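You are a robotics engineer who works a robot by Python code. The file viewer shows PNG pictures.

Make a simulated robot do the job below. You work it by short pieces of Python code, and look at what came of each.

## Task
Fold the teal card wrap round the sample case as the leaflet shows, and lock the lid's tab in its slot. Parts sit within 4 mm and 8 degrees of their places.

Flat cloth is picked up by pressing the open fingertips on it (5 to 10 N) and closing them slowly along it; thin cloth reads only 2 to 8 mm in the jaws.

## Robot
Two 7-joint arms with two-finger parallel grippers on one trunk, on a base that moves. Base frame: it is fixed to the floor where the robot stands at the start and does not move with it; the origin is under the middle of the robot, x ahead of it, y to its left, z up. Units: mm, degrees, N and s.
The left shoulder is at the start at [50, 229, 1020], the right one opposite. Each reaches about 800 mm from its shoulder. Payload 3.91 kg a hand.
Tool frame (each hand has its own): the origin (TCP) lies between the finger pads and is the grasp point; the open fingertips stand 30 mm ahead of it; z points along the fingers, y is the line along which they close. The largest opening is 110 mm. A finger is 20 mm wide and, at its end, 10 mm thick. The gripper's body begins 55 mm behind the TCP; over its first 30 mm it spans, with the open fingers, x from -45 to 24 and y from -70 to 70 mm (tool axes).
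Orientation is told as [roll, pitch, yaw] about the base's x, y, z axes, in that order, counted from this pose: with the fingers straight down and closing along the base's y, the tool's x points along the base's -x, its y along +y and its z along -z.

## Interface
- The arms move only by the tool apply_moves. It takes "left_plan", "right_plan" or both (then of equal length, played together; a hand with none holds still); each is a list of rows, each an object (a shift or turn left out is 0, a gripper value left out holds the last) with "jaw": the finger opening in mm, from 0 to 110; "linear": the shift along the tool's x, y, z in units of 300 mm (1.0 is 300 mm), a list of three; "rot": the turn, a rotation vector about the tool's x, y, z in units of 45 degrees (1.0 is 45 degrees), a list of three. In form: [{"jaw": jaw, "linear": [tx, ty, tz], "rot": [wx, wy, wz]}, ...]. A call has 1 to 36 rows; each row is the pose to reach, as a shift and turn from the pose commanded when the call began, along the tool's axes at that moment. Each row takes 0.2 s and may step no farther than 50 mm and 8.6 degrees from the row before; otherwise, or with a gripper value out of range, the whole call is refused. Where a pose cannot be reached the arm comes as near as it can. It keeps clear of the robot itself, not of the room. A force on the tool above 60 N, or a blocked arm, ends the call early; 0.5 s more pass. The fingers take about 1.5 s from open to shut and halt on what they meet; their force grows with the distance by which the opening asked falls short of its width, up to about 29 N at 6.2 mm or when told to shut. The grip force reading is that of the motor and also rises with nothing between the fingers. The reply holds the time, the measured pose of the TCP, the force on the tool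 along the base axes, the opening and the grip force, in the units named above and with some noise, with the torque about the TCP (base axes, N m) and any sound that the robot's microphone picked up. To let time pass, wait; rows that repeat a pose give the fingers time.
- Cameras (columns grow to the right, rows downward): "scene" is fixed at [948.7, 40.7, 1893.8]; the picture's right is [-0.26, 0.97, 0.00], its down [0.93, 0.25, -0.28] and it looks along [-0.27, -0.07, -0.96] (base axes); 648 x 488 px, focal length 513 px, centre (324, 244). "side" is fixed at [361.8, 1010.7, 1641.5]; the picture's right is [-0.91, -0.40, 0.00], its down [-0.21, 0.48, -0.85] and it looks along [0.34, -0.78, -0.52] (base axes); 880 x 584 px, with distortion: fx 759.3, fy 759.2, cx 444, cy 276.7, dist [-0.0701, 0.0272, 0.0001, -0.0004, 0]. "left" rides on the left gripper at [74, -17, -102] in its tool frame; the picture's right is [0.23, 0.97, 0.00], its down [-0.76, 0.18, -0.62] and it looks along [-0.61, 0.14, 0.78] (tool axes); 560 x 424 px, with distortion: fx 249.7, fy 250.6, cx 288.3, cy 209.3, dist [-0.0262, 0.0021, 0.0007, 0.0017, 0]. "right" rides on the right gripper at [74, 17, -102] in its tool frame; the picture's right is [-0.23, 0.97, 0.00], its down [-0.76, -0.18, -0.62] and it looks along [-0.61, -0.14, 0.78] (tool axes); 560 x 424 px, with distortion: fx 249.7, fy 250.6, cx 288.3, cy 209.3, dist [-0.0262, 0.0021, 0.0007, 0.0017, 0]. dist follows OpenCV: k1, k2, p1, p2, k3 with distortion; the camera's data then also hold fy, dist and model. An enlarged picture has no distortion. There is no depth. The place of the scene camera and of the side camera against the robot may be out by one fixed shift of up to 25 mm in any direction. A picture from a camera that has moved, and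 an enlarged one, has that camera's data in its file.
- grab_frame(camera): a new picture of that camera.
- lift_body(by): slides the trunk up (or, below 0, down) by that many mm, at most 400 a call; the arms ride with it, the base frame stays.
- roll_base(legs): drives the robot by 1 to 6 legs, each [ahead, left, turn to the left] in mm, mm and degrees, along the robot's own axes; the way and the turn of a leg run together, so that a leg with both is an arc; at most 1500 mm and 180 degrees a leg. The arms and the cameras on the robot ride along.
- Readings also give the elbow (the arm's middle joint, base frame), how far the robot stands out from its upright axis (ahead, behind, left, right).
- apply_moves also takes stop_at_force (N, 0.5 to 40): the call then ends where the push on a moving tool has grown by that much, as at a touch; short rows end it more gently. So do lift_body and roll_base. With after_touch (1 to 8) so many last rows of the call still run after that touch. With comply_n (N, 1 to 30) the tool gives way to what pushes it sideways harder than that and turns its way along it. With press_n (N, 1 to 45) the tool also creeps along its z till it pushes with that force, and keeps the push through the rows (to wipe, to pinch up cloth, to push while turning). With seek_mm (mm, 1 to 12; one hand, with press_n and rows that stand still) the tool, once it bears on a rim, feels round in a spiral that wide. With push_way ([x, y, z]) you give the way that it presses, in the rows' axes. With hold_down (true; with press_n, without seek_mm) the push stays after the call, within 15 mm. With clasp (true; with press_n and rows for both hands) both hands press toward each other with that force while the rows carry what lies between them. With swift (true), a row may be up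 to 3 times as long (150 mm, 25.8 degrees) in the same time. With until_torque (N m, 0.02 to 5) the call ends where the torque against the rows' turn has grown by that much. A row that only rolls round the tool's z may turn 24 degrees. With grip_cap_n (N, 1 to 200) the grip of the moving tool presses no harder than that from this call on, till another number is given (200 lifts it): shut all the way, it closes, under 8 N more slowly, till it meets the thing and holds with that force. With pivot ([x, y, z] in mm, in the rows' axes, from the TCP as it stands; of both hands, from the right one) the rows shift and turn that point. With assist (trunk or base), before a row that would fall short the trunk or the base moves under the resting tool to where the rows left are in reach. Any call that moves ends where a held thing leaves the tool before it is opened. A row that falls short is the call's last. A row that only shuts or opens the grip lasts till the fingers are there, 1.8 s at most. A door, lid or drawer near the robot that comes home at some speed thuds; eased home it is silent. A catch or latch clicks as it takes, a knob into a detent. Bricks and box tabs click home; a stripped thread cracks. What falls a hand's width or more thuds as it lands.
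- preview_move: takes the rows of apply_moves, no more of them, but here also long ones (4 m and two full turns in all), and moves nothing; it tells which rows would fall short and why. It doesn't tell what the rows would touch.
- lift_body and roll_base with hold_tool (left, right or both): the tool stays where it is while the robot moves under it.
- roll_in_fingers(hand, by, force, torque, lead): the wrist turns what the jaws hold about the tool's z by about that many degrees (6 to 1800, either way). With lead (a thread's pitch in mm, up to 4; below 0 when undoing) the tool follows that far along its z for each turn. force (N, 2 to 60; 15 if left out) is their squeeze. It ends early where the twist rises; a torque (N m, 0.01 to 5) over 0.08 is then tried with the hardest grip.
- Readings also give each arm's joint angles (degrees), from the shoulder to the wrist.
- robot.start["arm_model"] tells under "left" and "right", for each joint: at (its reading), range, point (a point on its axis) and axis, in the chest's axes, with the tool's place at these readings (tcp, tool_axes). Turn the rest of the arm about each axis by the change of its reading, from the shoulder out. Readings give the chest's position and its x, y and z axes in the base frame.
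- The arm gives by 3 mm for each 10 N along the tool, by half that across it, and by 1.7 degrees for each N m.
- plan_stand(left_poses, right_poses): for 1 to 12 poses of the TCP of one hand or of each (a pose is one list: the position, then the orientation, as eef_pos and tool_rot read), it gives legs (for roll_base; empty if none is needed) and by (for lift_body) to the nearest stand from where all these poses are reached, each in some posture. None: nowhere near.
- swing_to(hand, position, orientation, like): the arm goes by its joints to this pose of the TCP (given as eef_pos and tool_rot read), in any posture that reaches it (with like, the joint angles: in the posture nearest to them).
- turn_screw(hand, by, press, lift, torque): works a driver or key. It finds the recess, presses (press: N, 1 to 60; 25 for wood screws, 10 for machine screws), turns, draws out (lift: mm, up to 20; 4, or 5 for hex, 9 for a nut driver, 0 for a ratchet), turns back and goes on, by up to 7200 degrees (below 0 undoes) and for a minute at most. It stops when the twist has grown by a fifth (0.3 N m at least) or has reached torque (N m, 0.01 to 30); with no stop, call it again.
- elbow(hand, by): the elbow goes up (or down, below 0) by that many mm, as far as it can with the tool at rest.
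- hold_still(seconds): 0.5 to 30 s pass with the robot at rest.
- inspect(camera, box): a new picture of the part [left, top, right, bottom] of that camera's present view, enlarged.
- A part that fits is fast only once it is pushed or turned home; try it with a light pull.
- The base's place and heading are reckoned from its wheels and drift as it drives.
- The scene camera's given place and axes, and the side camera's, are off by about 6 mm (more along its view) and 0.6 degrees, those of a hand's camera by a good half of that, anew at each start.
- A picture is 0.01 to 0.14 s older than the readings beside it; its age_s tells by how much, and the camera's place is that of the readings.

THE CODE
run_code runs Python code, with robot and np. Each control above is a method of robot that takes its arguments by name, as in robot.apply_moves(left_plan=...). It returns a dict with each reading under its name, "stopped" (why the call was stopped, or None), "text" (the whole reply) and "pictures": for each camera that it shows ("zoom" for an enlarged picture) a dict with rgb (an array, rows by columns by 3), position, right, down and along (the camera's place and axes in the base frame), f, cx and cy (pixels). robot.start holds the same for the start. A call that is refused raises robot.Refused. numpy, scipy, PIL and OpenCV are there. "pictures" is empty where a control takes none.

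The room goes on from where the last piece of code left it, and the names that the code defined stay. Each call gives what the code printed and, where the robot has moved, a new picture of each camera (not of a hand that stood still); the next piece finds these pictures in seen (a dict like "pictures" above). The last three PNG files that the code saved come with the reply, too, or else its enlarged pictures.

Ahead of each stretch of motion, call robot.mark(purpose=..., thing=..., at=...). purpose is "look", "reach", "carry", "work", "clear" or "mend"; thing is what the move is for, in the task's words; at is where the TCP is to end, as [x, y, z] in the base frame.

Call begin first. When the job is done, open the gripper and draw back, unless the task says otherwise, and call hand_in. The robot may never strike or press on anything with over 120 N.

Request:
begin()

```text
The code runs in /workdir/runs/start0.
time_s: 0.0
left_eef_pos: [411.5, 65.1, 1093.5]
left_tool_rot: [0.0, 0.0, 0.0]
left_wrist_force: [0.1, -0.4, 0.2]
left_moment: [0.0, -0.02, 0.03]
left_grip_width: 110.3
left_finger_force: 0.1
left_joint angles: [114.4, 20.0, -73.5, 85.1, -67.0, 115.2, -106.2]
left_elbow: [319.6, 315.1, 1147.8]
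right_eef_pos: [416.3, -282.2, 1124.9]
right_tool_rot: [0.1, -0.1, 0.0]
right_wrist_force: [-1.0, 0.5, -0.4]
right_moment: [-0.01, -0.01, -0.02]
right_grip_width: 109.8
right_finger_force: 0.1
right_joint angles: [-19.7, 142.5, 39.5, 86.1, -41.6, 98.9, -152.1]
right_elbow: [150.6, -408.7, 1251.3]
trunk travel left (down, up): [-240.0, 263.0]
robot x, y, heading: [-1.1, -0.5, -0.3]
stands out: [462.0, 295.0, 385.0, 482.0]
chest position: [-0.2, -1.2, 1019.1]
chest axes: [[1.0, 0.0, 0.0], [0.0, 1.0, 0.0], [0.0, 0.0, 1.0]]
at 0 s; pictures: scene, right, left, side
```

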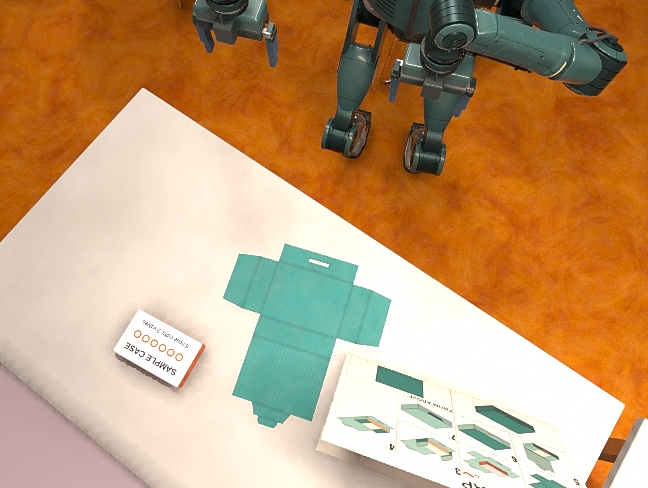

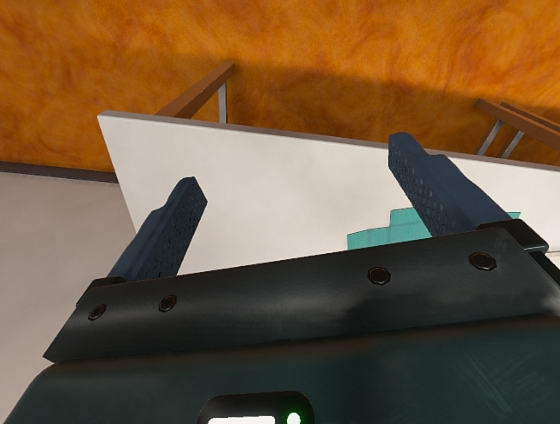

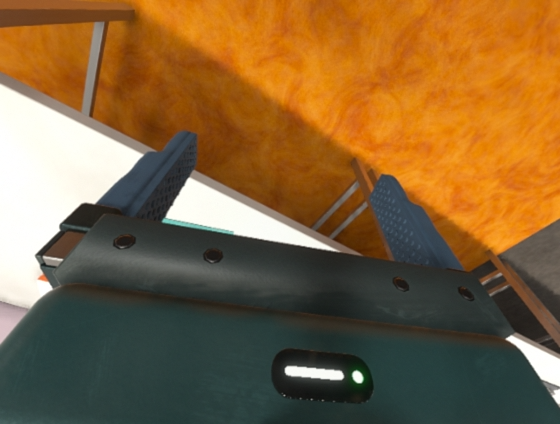

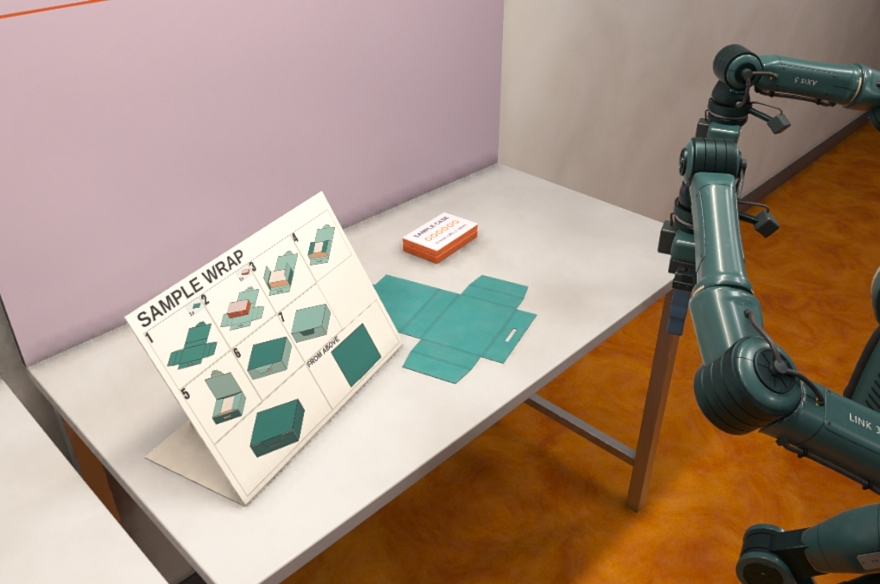

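```python
print(robot.start.keys())
from PIL import Image
def zoom(cam, box, name):
    r = robot.inspect(camera=cam, box=box)
    p = r['pictures']['zoom']
    Image.fromarray(p['rgb']).save(name)
    print(name, p['rgb'].shape, {k:(v if k!='rgb' else 0) for k,v in p.items()})
    return p
z1=zoom('side',[120,180,410,510],'a.png')
z2=zoom('side',[150,260,280,380],'b.png')
z3=zoom('side',[240,210,370,330],'c.png')
```

```text
dict_keys(['stopped', 'text', 'time_s', 'left_eef_pos', 'left_tool_rot', 'left_wrist_force', 'left_moment', 'left_grip_width', 'left_finger_force', 'left_joint angles', 'left_elbow', 'right_eef_pos', 'right_tool_rot', 'right_wrist_force', 'right_moment', 'right_grip_width', 'right_finger_force', 'right_joint angles', 'right_elbow', 'trunk travel left (down, up)', 'robot x, y, heading', 'stands out', 'chest position', 'chest axes', 'pictures', 'arm_model'])
a.png (580, 880, 3) {'position': array([ 361.8, 1010.7, 1641.5]), 'right': array([-0.9148, -0.404 ,  0.    ]), 'down': array([-0.2104,  0.4764, -0.8537]), 'along': array([ 0.3449, -0.7809, -0.5208]), 'f': 1313.9, 'cx': 754.5, 'cy': 169.4, 'age_s': 0.048, 'rgb': 0}
b.png (580, 880, 3) {'position': array([ 361.8, 1010.7, 1641.5]), 'right': array([-0.9148, -0.404 ,  0.    ]), 'down': array([-0.2104,  0.4764, -0.8537]), 'along': array([ 0.3449, -0.7809, -0.5208]), 'f': 3633.1, 'cx': 1544.5, 'cy': 80.6, 'age_s': 0.048, 'rgb': 0}
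c.png (580, 880, 3) {'position': array([ 361.8, 1010.7, 1641.5]), 'right': array([-0.9148, -0.404 ,  0.    ]), 'down': array([-0.2104,  0.4764, -0.8537]), 'along': array([ 0.3449, -0.7809, -0.5208]), 'f': 3651.5, 'cx': 1110.9, 'cy': 322.4, 'age_s': 0.048, 'rgb': 0}
at 0 s; pictures: a.png, b.png, c.png
```

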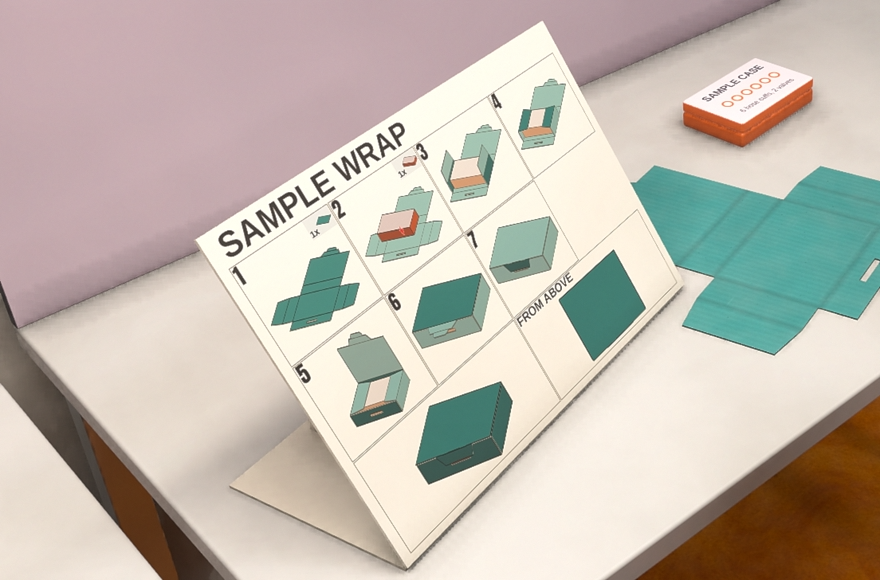

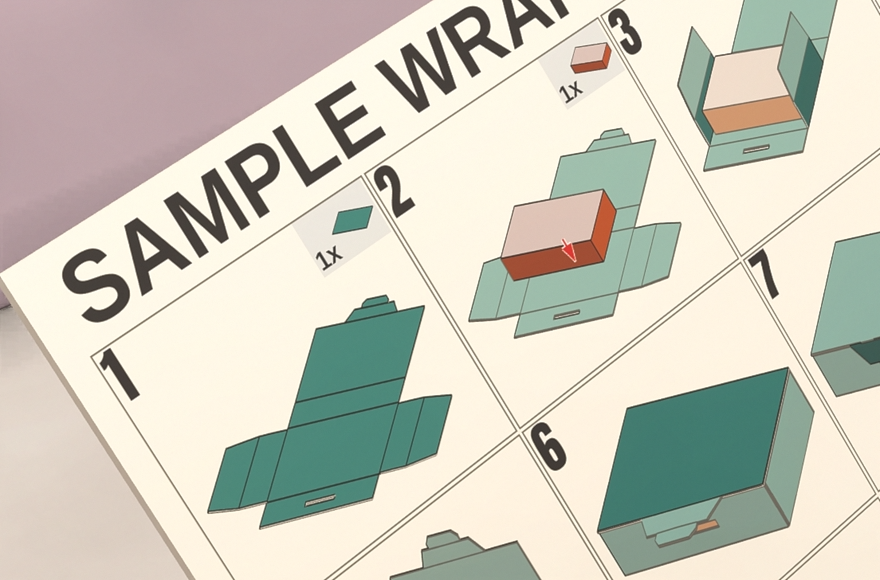

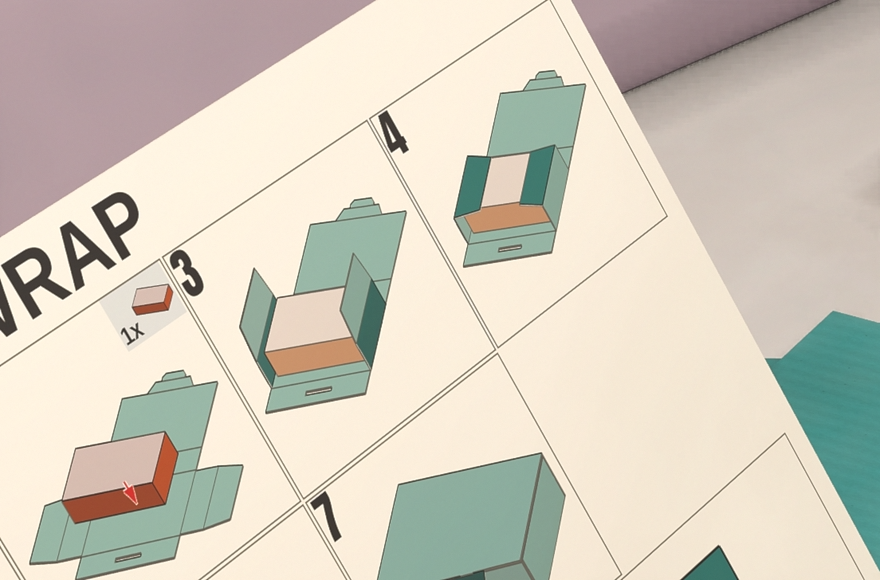

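```python
z1=zoom('side',[190,355,270,435],'a.png')
z2=zoom('side',[240,295,340,385],'b.png')
z3=zoom('side',[240,390,320,465],'c.png')
```

```text
a.png (580, 880, 3) {'position': array([ 361.8, 1010.7, 1641.5]), 'right': array([-0.9148, -0.404 ,  0.    ]), 'down': array([-0.2104,  0.4764, -0.8537]), 'along': array([ 0.3449, -0.7809, -0.5208]), 'f': 5420.4, 'cx': 1979.1, 'cy': -561.7, 'age_s': 0.048, 'rgb': 0}
b.png (580, 880, 3) {'position': array([ 361.8, 1010.7, 1641.5]), 'right': array([-0.9148, -0.404 ,  0.    ]), 'down': array([-0.2104,  0.4764, -0.8537]), 'along': array([ 0.3449, -0.7809, -0.5208]), 'f': 4861.7, 'cx': 1430.0, 'cy': -117.5, 'age_s': 0.048, 'rgb': 0}
c.png (580, 880, 3) {'position': array([ 361.8, 1010.7, 1641.5]), 'right': array([-0.9148, -0.404 ,  0.    ]), 'down': array([-0.2104,  0.4764, -0.8537]), 'along': array([ 0.3449, -0.7809, -0.5208]), 'f': 5774.0, 'cx': 1695.4, 'cy': -864.6, 'age_s': 0.048, 'rgb': 0}
at 0 s; pictures: a.png, b.png, c.png
```

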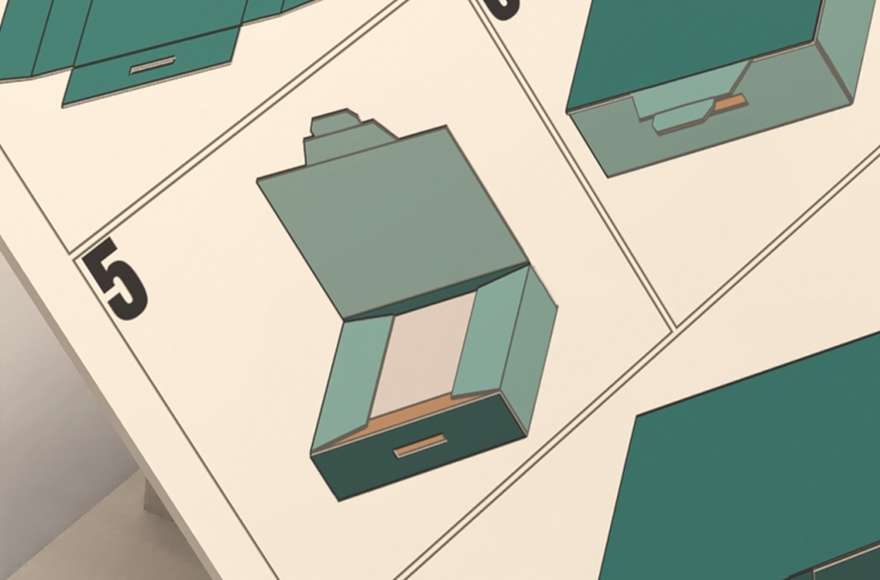

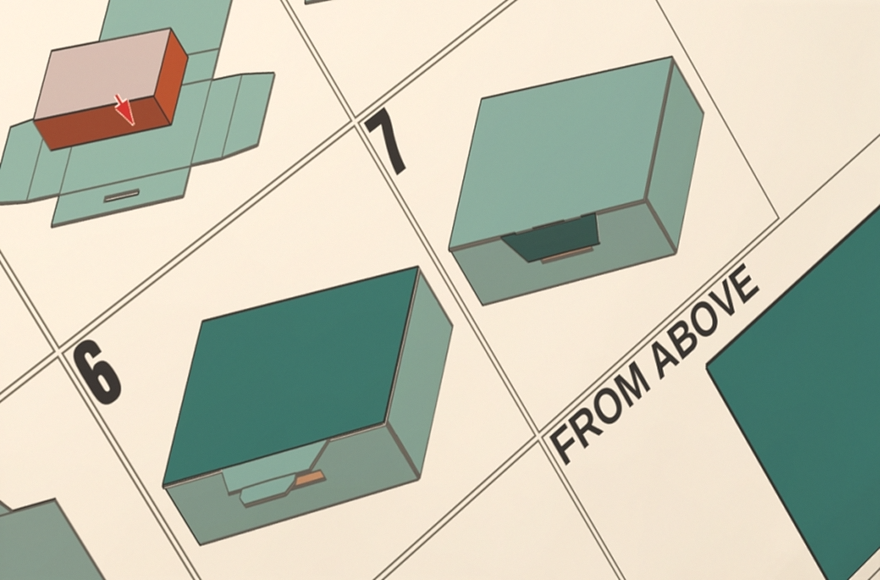

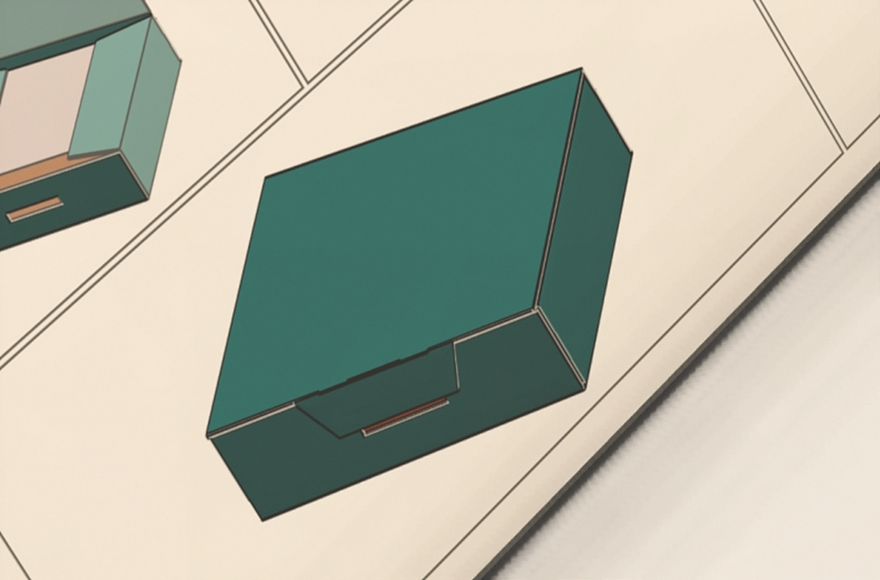

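```python
s1=zoom('scene',[200,230,420,440],'a.png')
s2=zoom('scene',[100,295,220,400],'b.png')
s3=zoom('side',[360,260,550,395],'c.png')
```

```text
a.png (488, 648, 3) {'position': array([ 948.7,   40.7, 1893.8]), 'right': array([-0.2588,  0.9659,  0.    ]), 'down': array([ 0.9268,  0.2483, -0.2818]), 'along': array([-0.2722, -0.0729, -0.9595]), 'f': 1192.5, 'cx': 356.5, 'cy': 32.5, 'age_s': 0.077, 'rgb': 0}
b.png (488, 648, 3) {'position': array([ 948.7,   40.7, 1893.8]), 'right': array([-0.2588,  0.9659,  0.    ]), 'down': array([ 0.9268,  0.2483, -0.2818]), 'along': array([-0.2722, -0.0729, -0.9595]), 'f': 2385.0, 'cx': 1086.2, 'cy': -237.0, 'age_s': 0.077, 'rgb': 0}
c.png (580, 880, 3) {'position': array([ 361.8, 1010.7, 1641.5]), 'right': array([-0.9148, -0.404 ,  0.    ]), 'down': array([-0.2104,  0.4764, -0.8537]), 'along': array([ 0.3449, -0.7809, -0.5208]), 'f': 3253.7, 'cx': 392.4, 'cy': 71.7, 'age_s': 0.048, 'rgb': 0}
at 0 s; pictures: a.png, b.png, c.png
```

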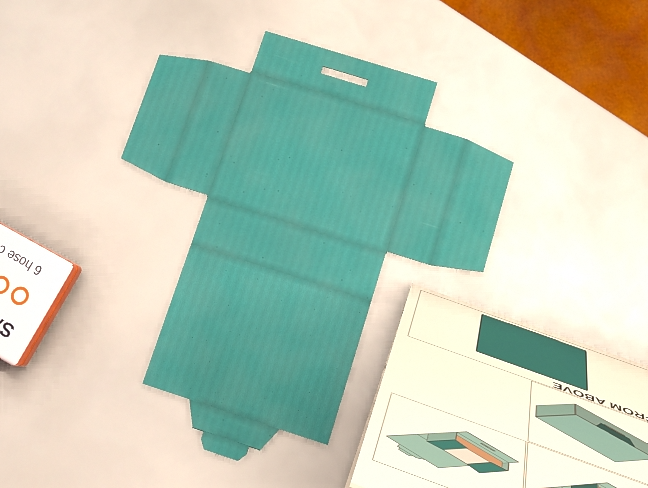

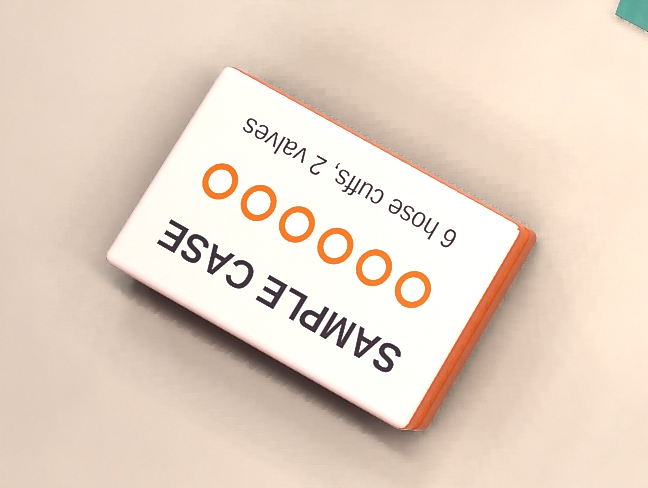

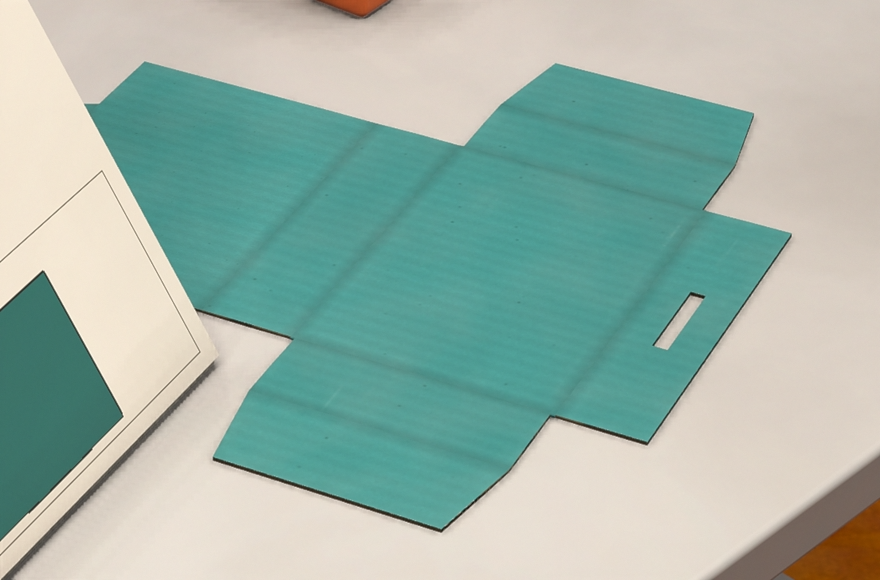

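```python
s4=zoom('scene',[235,385,325,440],'a.png')
s5=zoom('scene',[270,235,370,310],'b.png')
s6=zoom('side',[470,265,550,370],'c.png')
print(robot.start['arm_model'])
```

```text
a.png (488, 648, 3) {'position': array([ 948.7,   40.7, 1893.8]), 'right': array([-0.2588,  0.9659,  0.    ]), 'down': array([ 0.9268,  0.2483, -0.2818]), 'along': array([-0.2722, -0.0729, -0.9595]), 'f': 3694.8, 'cx': 640.8, 'cy': -969.2, 'age_s': 0.077, 'rgb': 0}
b.png (488, 648, 3) {'position': array([ 948.7,   40.7, 1893.8]), 'right': array([-0.2588,  0.9659,  0.    ]), 'down': array([ 0.9268,  0.2483, -0.2818]), 'along': array([-0.2722, -0.0729, -0.9595]), 'f': 3325.3, 'cx': 349.9, 'cy': 59.3, 'age_s': 0.077, 'rgb': 0}
c.png (580, 880, 3) {'position': array([ 361.8, 1010.7, 1641.5]), 'right': array([-0.9148, -0.404 ,  0.    ]), 'down': array([-0.2104,  0.4764, -0.8537]), 'along': array([ 0.3449, -0.7809, -0.5208]), 'f': 4187.9, 'cx': 75.1, 'cy': 64.5, 'age_s': 0.048, 'rgb': 0}
{'left': {'at': [114.45, 19.96, -73.5, 85.12, -66.96, 115.16, -106.24], 'range': [[-66.0, 170.0], [-23.0, 147.0], [-147.0, 147.0], [2.0, 144.0], [-164.0, 164.0], [-115.0, 115.0], [-172.0, 172.0]], 'point': [[50.0, 164.6, 0.0], [50.0, 229.0, 0.0], [129.6, 260.7, 36.2], [318.9, 316.8, 128.5], [359.9, 241.7, 176.4], [411.4, 64.4, 263.2], [411.4, 64.4, 208.2]], 'axis': [[0.0, -1.0, 0.0], [-0.4138, 0.0, 0.9104], [-0.8557, -0.3413, -0.389], [0.485, -0.2669, -0.8328], [-0.2527, 0.8689, -0.4256], [0.9602, 0.2792, -0.0001], [0.0, 0.0005, 1.0]], 'slides': [False, False, False, False, False, False, False], 'tcp': [411.4, 64.4, 73.2], 'tool_axes': [[-1.0, 0.0005, 0.0], [0.0005, 1.0, -0.0005], [0.0, -0.0005, -1.0]]}, 'right': {'at': [-19.69, 142.53, 39.5, 86.14, -41.65, 98.88, -152.08], 'range': [[-66.0, 170.0], [-23.0, 147.0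], [-147.0, 147.0], [2.0, 144.0], [-164.0, 164.0], [-115.0, 115.0], [-172.0, 172.0]], 'point': [[50.0, -164.6, 0.0], [50.0, -229.0, 0.0], [74.9, -285.6, 69.5], [150.1, -407.5, 233.7], [238.0, -375.9, 263.3], [416.1, -281.5, 294.8], [416.1, -281.5, 239.8]], 'axis': [[0.0, -1.0, 0.0], [-0.9415, 0.0, 0.337], [0.2675, -0.6084, 0.7472], [-0.4406, 0.6124, 0.6563], [0.873, 0.4627, 0.1544], [-0.4682, 0.8836, -0.0003], [0.0002, -0.0002, -1.0]], 'slides': [False, False, False, False, False, False, False], 'tcp': [416.2, -281.6, 104.8], 'tool_axes': [[-1.0, -0.0001, -0.0002], [-0.0001, 1.0, -0.0002], [0.0002, -0.0002, -1.0]]}}
at 0 s; pictures: a.png, b.png, c.png
```

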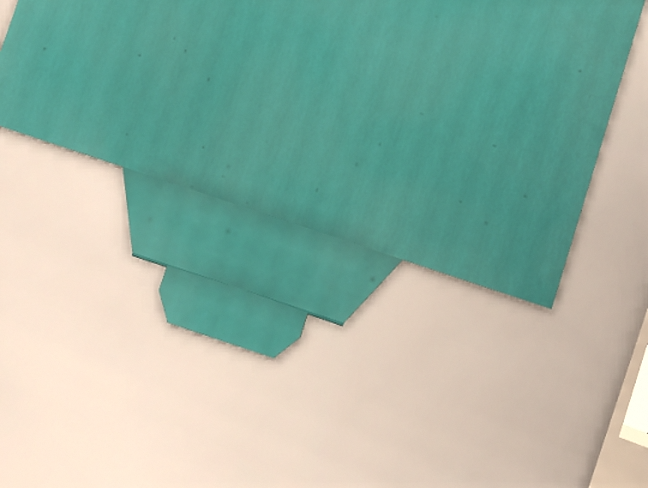

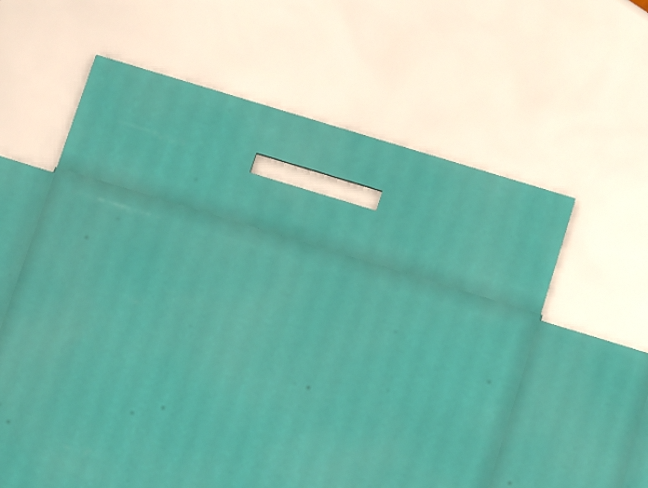

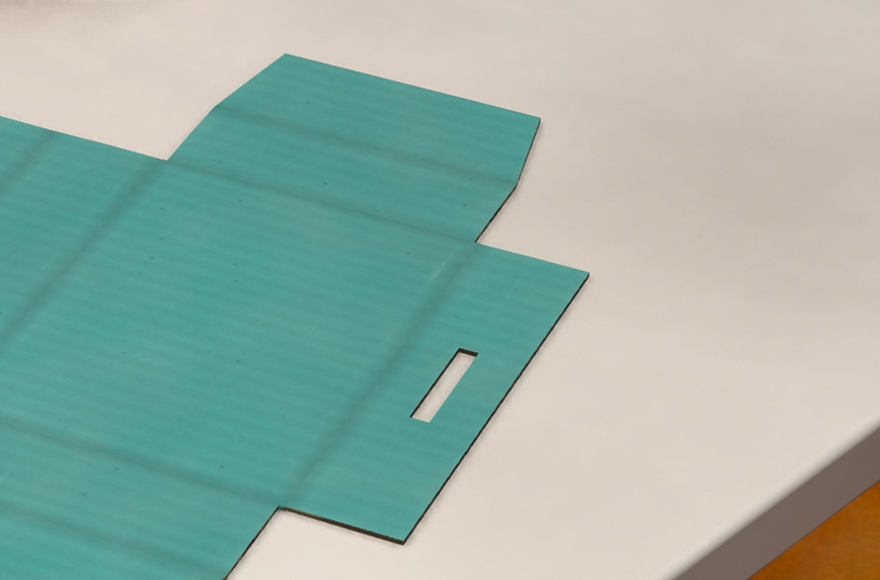

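```python
def ray(p,u,v):
    d = np.array(p['along'])+np.array(p['right'])*(u-p['cx'])/p['f']+np.array(p['down'])*(v-p['cy'])/p.get('fy',p['f'])
    return np.array(p['position'],float), d/np.linalg.norm(d)
def tri(*rs):
    A=np.zeros((3,3));b=np.zeros(3)
    for o,d in rs:
        M=np.eye(3)-np.outer(d,d);A+=M;b+=M@o
    x=np.linalg.solve(A,b)
    return x,[np.linalg.norm(np.cross(x-o,d)) for o,d in rs]
def onz(p,u,v,z):
    o,d=ray(p,u,v);return o+d*(z-o[2])/d[2]
def proj(p,X):
    d=np.array(X)-p['position'];zz=d@p['along']
    return np.array([p['cx']+p['f']*(d@p['right'])/zz,p['cy']+p.get('fy',p['f'])*(d@p['down'])/zz])
np.set_printoptions(precision=1,suppress=True)
pts={'frontR':((265.5,31),(791,234)),'frontL':((437,83),(647,441)),
'baseFR':((251,72),(705,209)),'baseFL':((425,126),(552,415)),
'flapRF':((160,55),(753,113)),'flapRB':((121.5,158),(556,64)),
'flapLF':((513,162),(441,528)),'flapLB':((483,271),(213,458)),
'baseBR':((207,195),(464,146)),'baseBL':((386,252),(293,338)),
'lidR':((143,383),(145,62))}
for k,(a,b) in pts.items():
    x,e=tri(ray(s1,*a),ray(s3,*b));print(k,x,np.round(e,1))
c1=zoom('side',[395,200,485,270],'a.png')
```

```text
frontR [ 673.3 -118.9  852.5] [0.1 0.1]
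frontL [680.2  43.6 853.6] [0.4 0.4]
baseFR [ 713.4 -120.8  853.3] [0.5 0.5]
baseFL [720.8  42.6 853.1] [0.6 0.6]
flapRF [ 719.5 -204.9  852.8] [0.5 0.5]
flapRB [ 817.8 -209.4  852.3] [0.7 0.7]
flapLF [732.8 125.5 854.1] [0.1 0.1]
flapLB [831.3 121.6 853.4] [0.4 0.4]
baseBR [ 829.7 -126.8  852.2] [0.6 0.6]
baseBL [837.   37.  852.9] [0.6 0.6]
lidR [ 994.3 -132.4  852.9] [1. 1.]
a.png (580, 880, 3) {'position': array([ 361.8, 1010.7, 1641.5]), 'right': array([-0.9, -0.4,  0. ]), 'down': array([-0.2,  0.5, -0.9]), 'along': array([ 0.3, -0.8, -0.5]), 'f': 6292.3, 'cx': 473.2, 'cy': 635.9, 'age_s': 0.048, 'rgb': 0}
at 0 s; pictures: a.png
```

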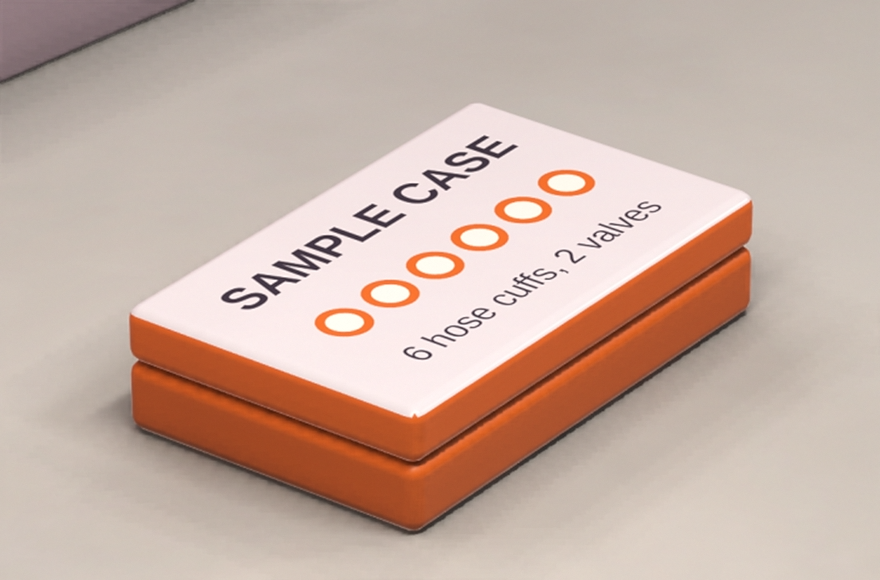

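```python
Z=853
P={k:onz(s1,*a,Z) for k,(a,b) in pts.items()}
ctr=(P['baseFR']+P['baseFL']+P['baseBR']+P['baseBL'])/4
vy=(P['baseFL']-P['baseFR']+P['baseBL']-P['baseBR']+P['flapLF']-P['flapRF']+P['flapLB']-P['flapRB']);vy/=np.linalg.norm(vy)
vx=np.cross(vy,[0,0,1]);print(ctr,np.degrees(np.arctan2(vx[1],vx[0])))
def loc(X): return np.array([(X-ctr)@vx,(X-ctr)@vy,X[2]-Z])
for k in P: print(k,loc(P[k]))
for k,a in {'wallRF':(208,61),'wallRB':(167,181),'wallLF':(469,139),'wallLB':(431,265),'backR':(192,242),'backL':(372,303),'lidL':(328,444)}.items(): print(k,loc(onz(s1,*a,Z)))
for k,a in {'tab0R':(123,168),'tab0L':(401,262),'tab1R':(132,256),'tab1L':(343,324),'tg0R':(165,267),'tg0L':(308,315),'tg1R':(159,288),'tg1L':(301,337),'tg2R':(167,322),'tg2L':(275,358),'lidL':(552,308)}.items(): print(k,loc(onz(s4,*a,Z)))
for k,a in {'slotFR':(256,153),'slotFL':(382,191),'slotBR':(250,172),'slotBL':(377,210),'fR':(96,55),'fL':(575,198),'bR':(55,171),'bL':(541,320)}.items(): print(k,loc(onz(s5,*a,Z)))
print('case')
C={}
for k,(a,b) in {'FR':((227,65),(755,197)),'FL':((523,224),(415,417)),'BL':((406,431),(128,312)),'BR':((105,260),(476,100)),'o1':((413,290),(344,322)),'o6':((220,181),(566,183))}.items():
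    x,e=tri(ray(s2,*a),ray(c1,*b));print(k,x,np.round(e,1));C[k]=x
print(np.linalg.norm(C['FR']-C['FL']),np.linalg.norm(C['BR']-C['BL']),np.linalg.norm(C['FR']-C['BR']),np.linalg.norm(C['FL']-C['BL']))
cc=(C['FR']+C['FL']+C['BL']+C['BR'])/4;d=C['FL']-C['FR']+C['BL']-C['BR'];print(cc,np.degrees(np.arctan2(-d[0],d[1])))
sc=robot.start['pictures']['scene'];sd=robot.start['pictures']['side']
print({k:v for k,v in sd.items() if k!='rgb'})
for a in [(143,88),(624,404),(0,243),(0,362),(150,488),(585,480)]: print('table',onz(sc,*a,851),loc(onz(sc,*a,851)))
for a in [(348,354),(318,449),(572,425)]: print('leaf',onz(sc,*a,851))
```

```text
[775.8 -41.7 853. ] -2.344290973852231
frontR [-99.1 -81.2   0. ]
frontL [-98.8  81.4   0. ]
baseFR [-58.6 -81.4   0. ]
baseFL [-57.8  82.3   0. ]
flapRF [ -49.1 -165.     0. ]
flapRB [  49.6 -165.2    0. ]
flapLF [-49.9 165.4   0. ]
flapLB [ 49.1 165.7   0. ]
baseBR [ 58.  -82.4   0. ]
baseBL [58.5 81.4  0. ]
lidR [222.9 -81.2   0. ]
wallRF [ -56.8 -121.7    0. ]
wallRB [  56.8 -119.9    0. ]
wallLF [-58.2 122.8   0. ]
wallLB [ 57.5 121.6   0. ]
backR [100.3 -81.2   0. ]
backL [103.2  82.6   0. ]
lidL [222.8  81.4   0. ]
tab0R [223.8 -39.6   0. ]
tab0L [224.3  39.4   0. ]
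tab1R [244.3 -29.8   0. ]
tab1L [243.8  29.6   0. ]
tg0R [244.3 -20.4   0. ]
tg0L [244.4  20.    0. ]
tg1R [249.8 -20.2   0. ]
tg1L [250.2  20.    0. ]
tg2R [257.2 -15.3   0. ]
tg2L [257.2  15.1   0. ]
lidL [223.3  81.5   0. ]
slotFR [-83.2 -21.3   0. ]
slotFL [-83.2  21.4   0. ]
slotBR [-76.5 -21.2   0. ]
slotBL [-76.7  21.7   0. ]
fR [-99.1 -81.2   0. ]
fL [-99.5  81.4   0. ]
bR [-58.1 -81.4   0. ]
bL [-57.8  82.3   0. ]
case
FR [ 885.5 -354.8  884.3] [0.9 0.9]
FL [ 916.9 -210.8  885.7] [0. 0.]
BL [1006.9 -230.9  885. ] [1.5 1.5]
BR [ 974.5 -374.7  885.3] [1.5 1.5]
o1 [ 953.5 -246.4  886.2] [0.9 0.9]
o6 [ 932.3 -339.5  885.9] [0.7 0.7]
147.3676029712248 147.35127908875072 91.2538478706643 92.19316460050757
[ 945.9 -292.8  885.1] -12.510731611416933
{'position': array([ 361.8, 1010.7, 1641.5]), 'right': array([-0.9, -0.4,  0. ]), 'down': array([-0.2,  0.5, -0.9]), 'along': array([ 0.3, -0.8, -0.5]), 'f': 759.3, 'cx': 444.0, 'cy': 276.7, 'fy': 759.2, 'dist': array([-0.1,  0. ,  0. , -0. ,  0. ]), 'model': 'radial', 'age_s': 0.048}
table [ 396.6 -542.9  851. ] [-358.4 -516.3   -2. ]
table [814.7 607.4 851. ] [ 12.4 650.1  -2. ]
table [ 828.4 -702.2  851. ] [  79.6 -657.8   -2. ]
table [1054.9 -596.2  851. ] [ 301.5 -542.6   -2. ]
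table [1193.  -228.5  851. ] [ 424.5 -169.6   -2. ]
table [970.1 550.6 851. ] [170.  599.7  -2. ]
leaf [861.1  66.8 851. ]
leaf [1047.    55.3  851. ]
leaf [879.4 514.8 851. ]
at 0 s; pictures: none, as the robot has not moved
```

```python
f1=zoom('right',[370,115,520,245],'a.png')
f2=zoom('scene',[185,0,295,80],'b.png')
f3=zoom('side',[395,345,475,390],'c.png')
```

```text
a.png (420, 560, 3) {'position': array([ 343.8, -265.6, 1226. ]), 'right': array([ 0.2,  1. , -0. ]), 'down': array([ 0.8, -0.2,  0.6]), 'along': array([ 0.6, -0.1, -0.8]), 'f': 792.6, 'cx': -225.3, 'cy': 305.4, 'age_s': 0.052, 'rgb': 0}
b.png (488, 648, 3) {'position': array([ 948.7,   40.7, 1893.8]), 'right': array([-0.3,  1. ,  0. ]), 'down': array([ 0.9,  0.2, -0.3]), 'along': array([-0.3, -0.1, -1. ]), 'f': 3023.0, 'cx': 818.8, 'cy': 1437.4, 'age_s': 0.077, 'rgb': 0}
c.png (580, 880, 3) {'position': array([ 361.8, 1010.7, 1641.5]), 'right': array([-0.9, -0.4,  0. ]), 'down': array([-0.2,  0.5, -0.9]), 'along': array([ 0.3, -0.8, -0.5]), 'f': 8336.4, 'cx': 538.7, 'cy': -708.3, 'age_s': 0.048, 'rgb': 0}
at 0 s; pictures: a.png, b.png, c.png
```

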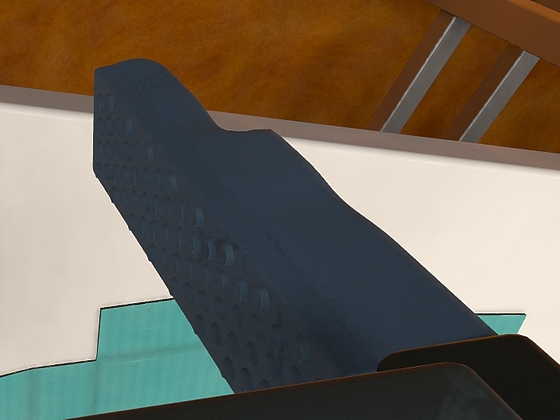

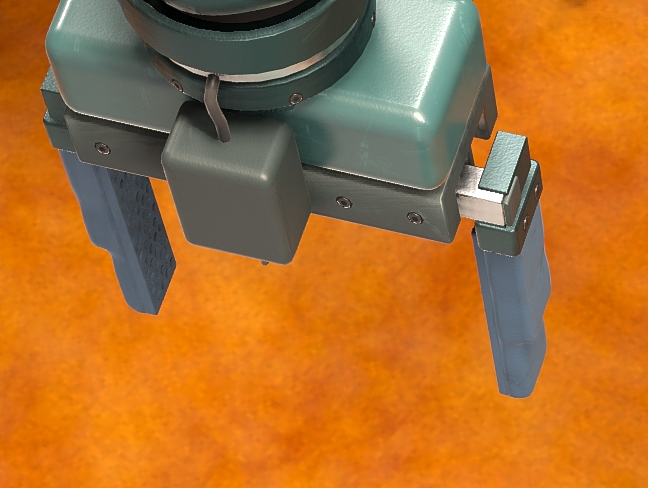

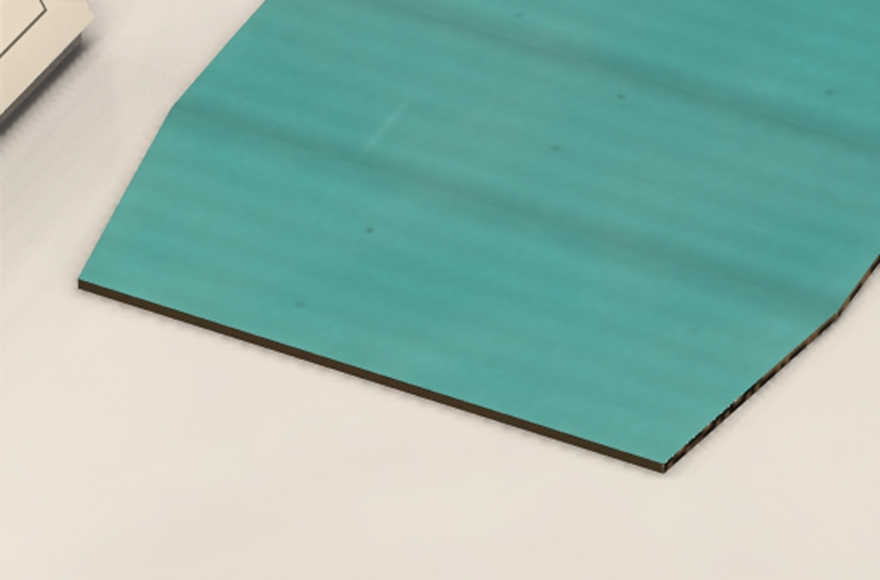

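```python
f4=zoom('side',[620,220,760,350],'a.png')
f5=zoom('scene',[290,0,520,190],'b.png')
f6=zoom('side',[640,250,880,584],'c.png')
```

```text
a.png (580, 880, 3) {'position': array([ 361.8, 1010.7, 1641.5]), 'right': array([-0.9, -0.4,  0. ]), 'down': array([-0.2,  0.5, -0.9]), 'along': array([ 0.3, -0.8, -0.5]), 'f': 3346.4, 'cx': -654.7, 'cy': 253.1, 'age_s': 0.048, 'rgb': 0}
b.png (488, 648, 3) {'position': array([ 948.7,   40.7, 1893.8]), 'right': array([-0.3,  1. ,  0. ]), 'down': array([ 0.9,  0.2, -0.3]), 'along': array([-0.3, -0.1, -1. ]), 'f': 1318.0, 'cx': 116.0, 'cy': 626.7, 'age_s': 0.077, 'rgb': 0}
c.png (580, 880, 3) {'position': array([ 361.8, 1010.7, 1641.5]), 'right': array([-0.9, -0.4,  0. ]), 'down': array([-0.2,  0.5, -0.9]), 'along': array([ 0.3, -0.8, -0.5]), 'f': 1280.8, 'cx': 66.9, 'cy': 46.0, 'age_s': 0.048, 'rgb': 0}
at 0 s; pictures: a.png, b.png, c.png
```

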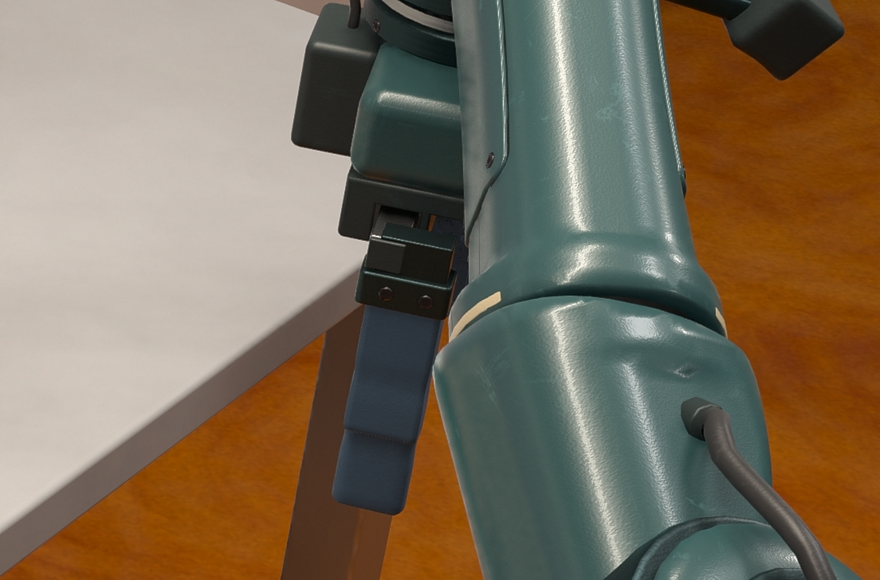

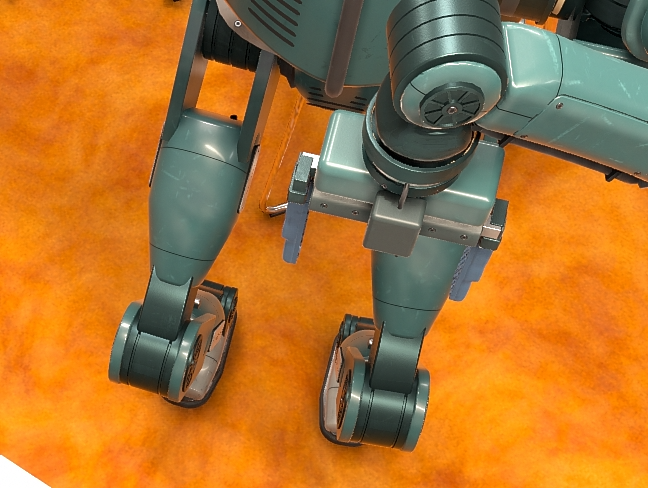

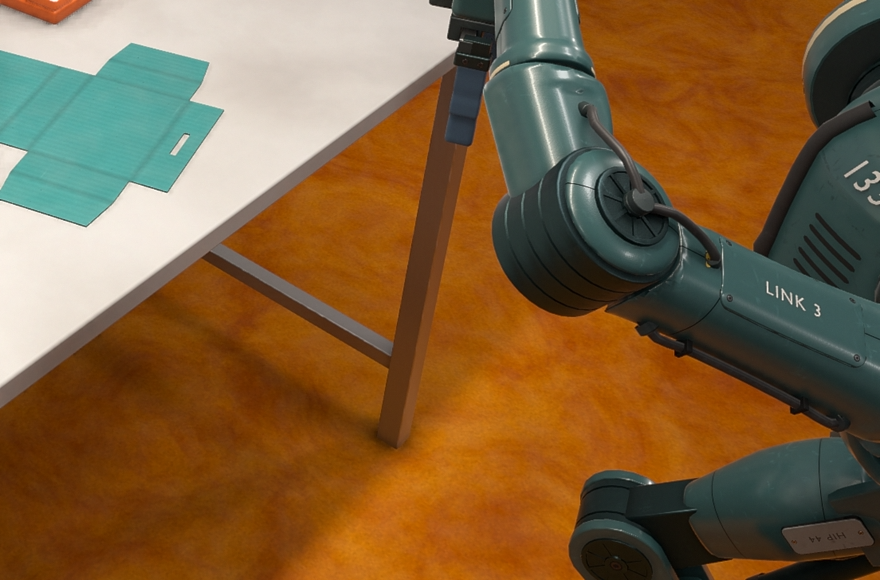

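```python
import cv2
from scipy.spatial.transform import Rotation as Rot
for X in [(426.3,-337.1,1094.9),(406.3,-337.1,1094.9),(426.3,-227.3,1094.9),(426.3,-217.3,1094.9)]: print(proj(f2,X))
for X in [(421.5,130.2,1063.5),(401.5,130.2,1063.5)]: print(proj(f4,X))
g1=zoom('scene',[380,50,485,125],'a.png')
for X in [(421.5,10,1063.5),(401.5,10,1063.5),(421.5,120.2,1063.5),(401.5,120.2,1063.5)]: print(proj(g1,X))
L=robot.inspect(camera='side',box=[120,180,410,510])['pictures']['zoom']
a=onz(L,683,287,852);b=onz(L,410,569,852);print(a,b,onz(L,230,487,852))
# top corners: on planes perpendicular to the bottom edge
e=(b-a)/np.linalg.norm(b-a)
tops=[]
for q,uv in ((a,(543,21)),(b,(197,241))):
    o,d=ray(L,*uv);t=((q-o)@e)/(d@e);tops.append(o+t*d);print(tops[-1])
LF=dict(a=a,b=b,ta=tops[0],tb=tops[1])
```

```text
[ 77.1 298.2]
[ 98.  245.3]
[416.1 377.1]
[447.2 384.4]
[343.7 456.7]
[411.7 472.2]
a.png (488, 648, 3) {'position': array([ 948.7,   40.7, 1893.8]), 'right': array([-0.3,  1. ,  0. ]), 'down': array([ 0.9,  0.2, -0.3]), 'along': array([-0.3, -0.1, -1. ]), 'f': 3167.0, 'cx': -345.6, 'cy': 1209.8, 'age_s': 0.077, 'rgb': 0}
[ 13.3 328.5]
[ 28.5 271.6]
[377.1 413.7]
[390.4 355.8]
[858.7  63.8 852. ] [888.6 474.5 852. ] [1077.5  463.   852. ]
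[1003.6   53.2 1113.6]
[1038.4  463.5 1109.5]
at 0 s; pictures: a.png
```

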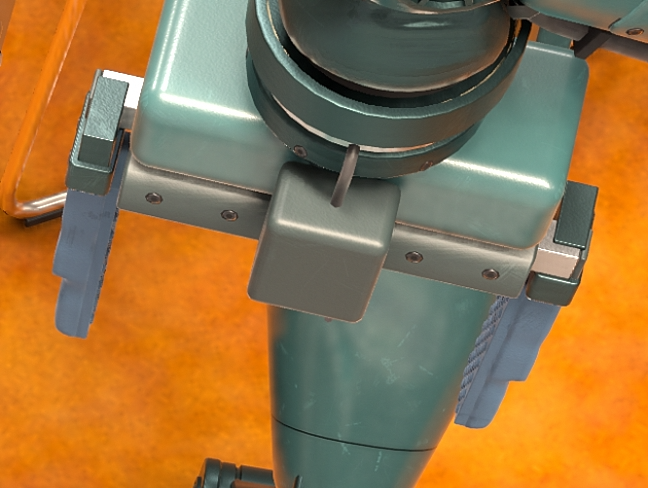

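```python
from scipy.optimize import least_squares
obs=[(f2,(426.3,-337.1,1094.9),(157,315)),(f2,(406.3,-337.1,1094.9),(176,264)),(f2,(426.3,-227.3,1094.9),(499,394)),
(g1,(421.5,10,1063.5),(87,338)),(g1,(421.5,120.2,1063.5),(456,423)),(f4,(421.5,130.2,1063.5),(333,501)),(f4,(401.5,130.2,1063.5),(403,517))]
r=least_squares(lambda s:np.concatenate([proj(p,np.array(X)+s)-uv for p,X,uv in obs]),np.zeros(3));print(r.x,r.fun)
SH=r.x.copy()
# rectify leaflet cells
ex=(LF['a']-LF['b']);W=np.linalg.norm(ex);ex/=W
ey=(LF['a']-LF['ta']+LF['b']-LF['tb'])/2;ey-=ex*(ey@ex);H=np.linalg.norm(ey);ey/=H
O=LF['b']-ey*H
print(W,H)
def rect(p,u0,v0,u1,v1,s):
    src=np.float32([proj(p,O+ex*u+ey*v) for u,v in((u0,v0),(u1,v0),(u1,v1),(u0,v1))])
    w,h=int((u1-u0)*s),int((v1-v0)*s)
    M=cv2.getPerspectiveTransform(src,np.float32([(0,0),(w,0),(w,h),(0,h)]))
    return cv2.warpPerspective(p['rgb'],M,(w,h),flags=cv2.INTER_CUBIC)
Image.fromarray(rect(L,0,0,W,H,2.5)).save('a.png')
Image.fromarray(rect(z1,10,125,115,215,8)).save('b.png')
Image.fromarray(rect(z2,110,125,310,215,6)).save('c.png')
```

```text
[-1.6 24.2 -0.7] [-3.6 -2.4 -2.1 -4.5 -5.8 -2.3  6.4  5.7  2.2  6.   2.1  1.8  1.3  1.9]
411.75357951601836 298.6670840635576
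at 0 s; pictures: a.png, b.png, c.png
```

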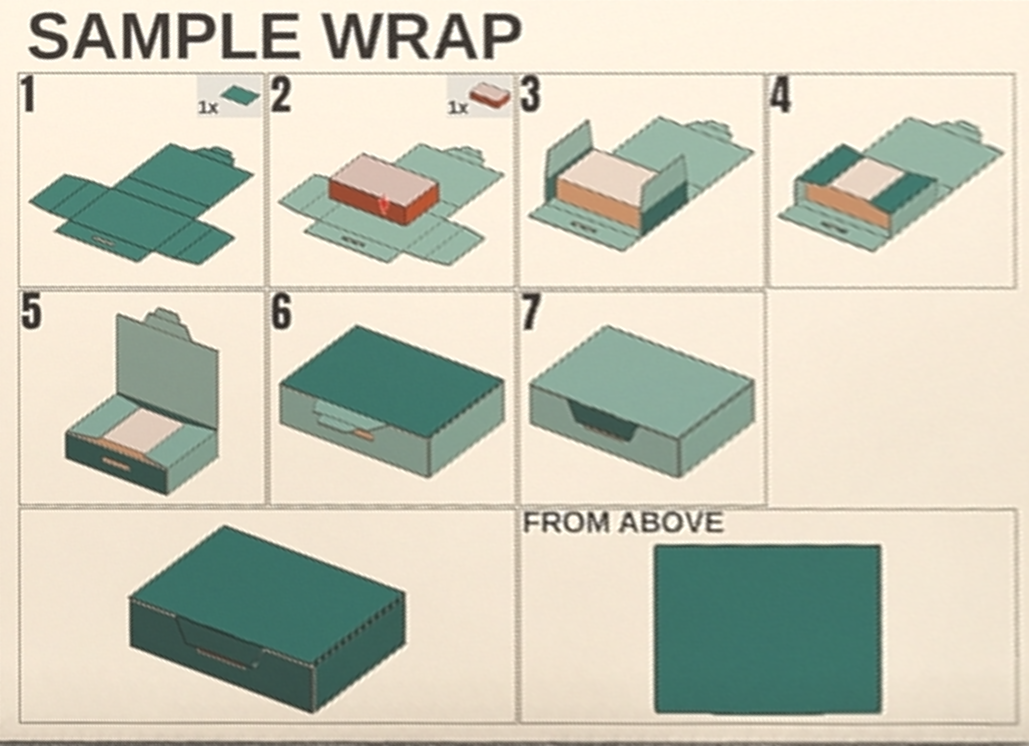

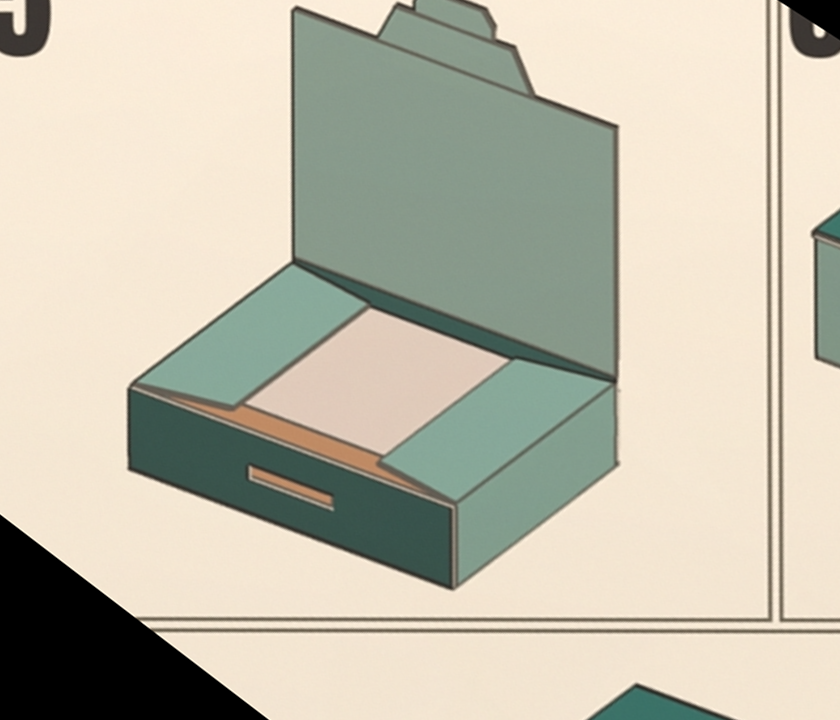

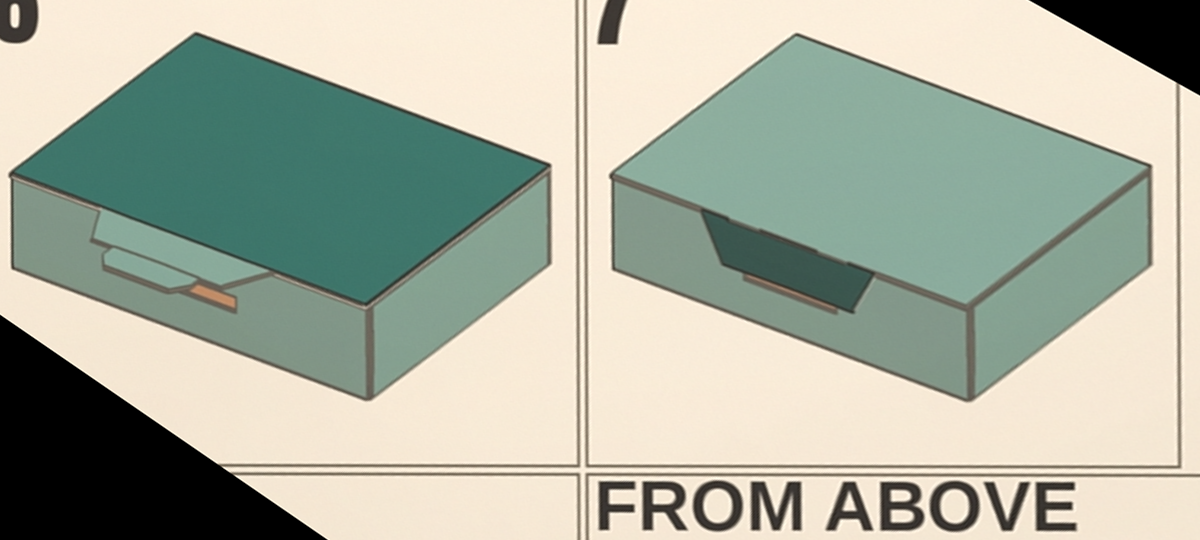

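```python
q3=robot.inspect(camera='side',box=[252,243,312,303])['pictures']['zoom']
q4=robot.inspect(camera='side',box=[292,215,352,275])['pictures']['zoom']
q2=robot.inspect(camera='side',box=[210,280,272,340])['pictures']['zoom']
Image.fromarray(rect(q3,208,42,306,106,11)).save('a.png')
Image.fromarray(rect(q4,308,42,406,106,11)).save('b.png')
Image.fromarray(rect(q2,108,48,206,112,11)).save('c.png')
```

```text
at 0 s; pictures: a.png, b.png, c.png
```

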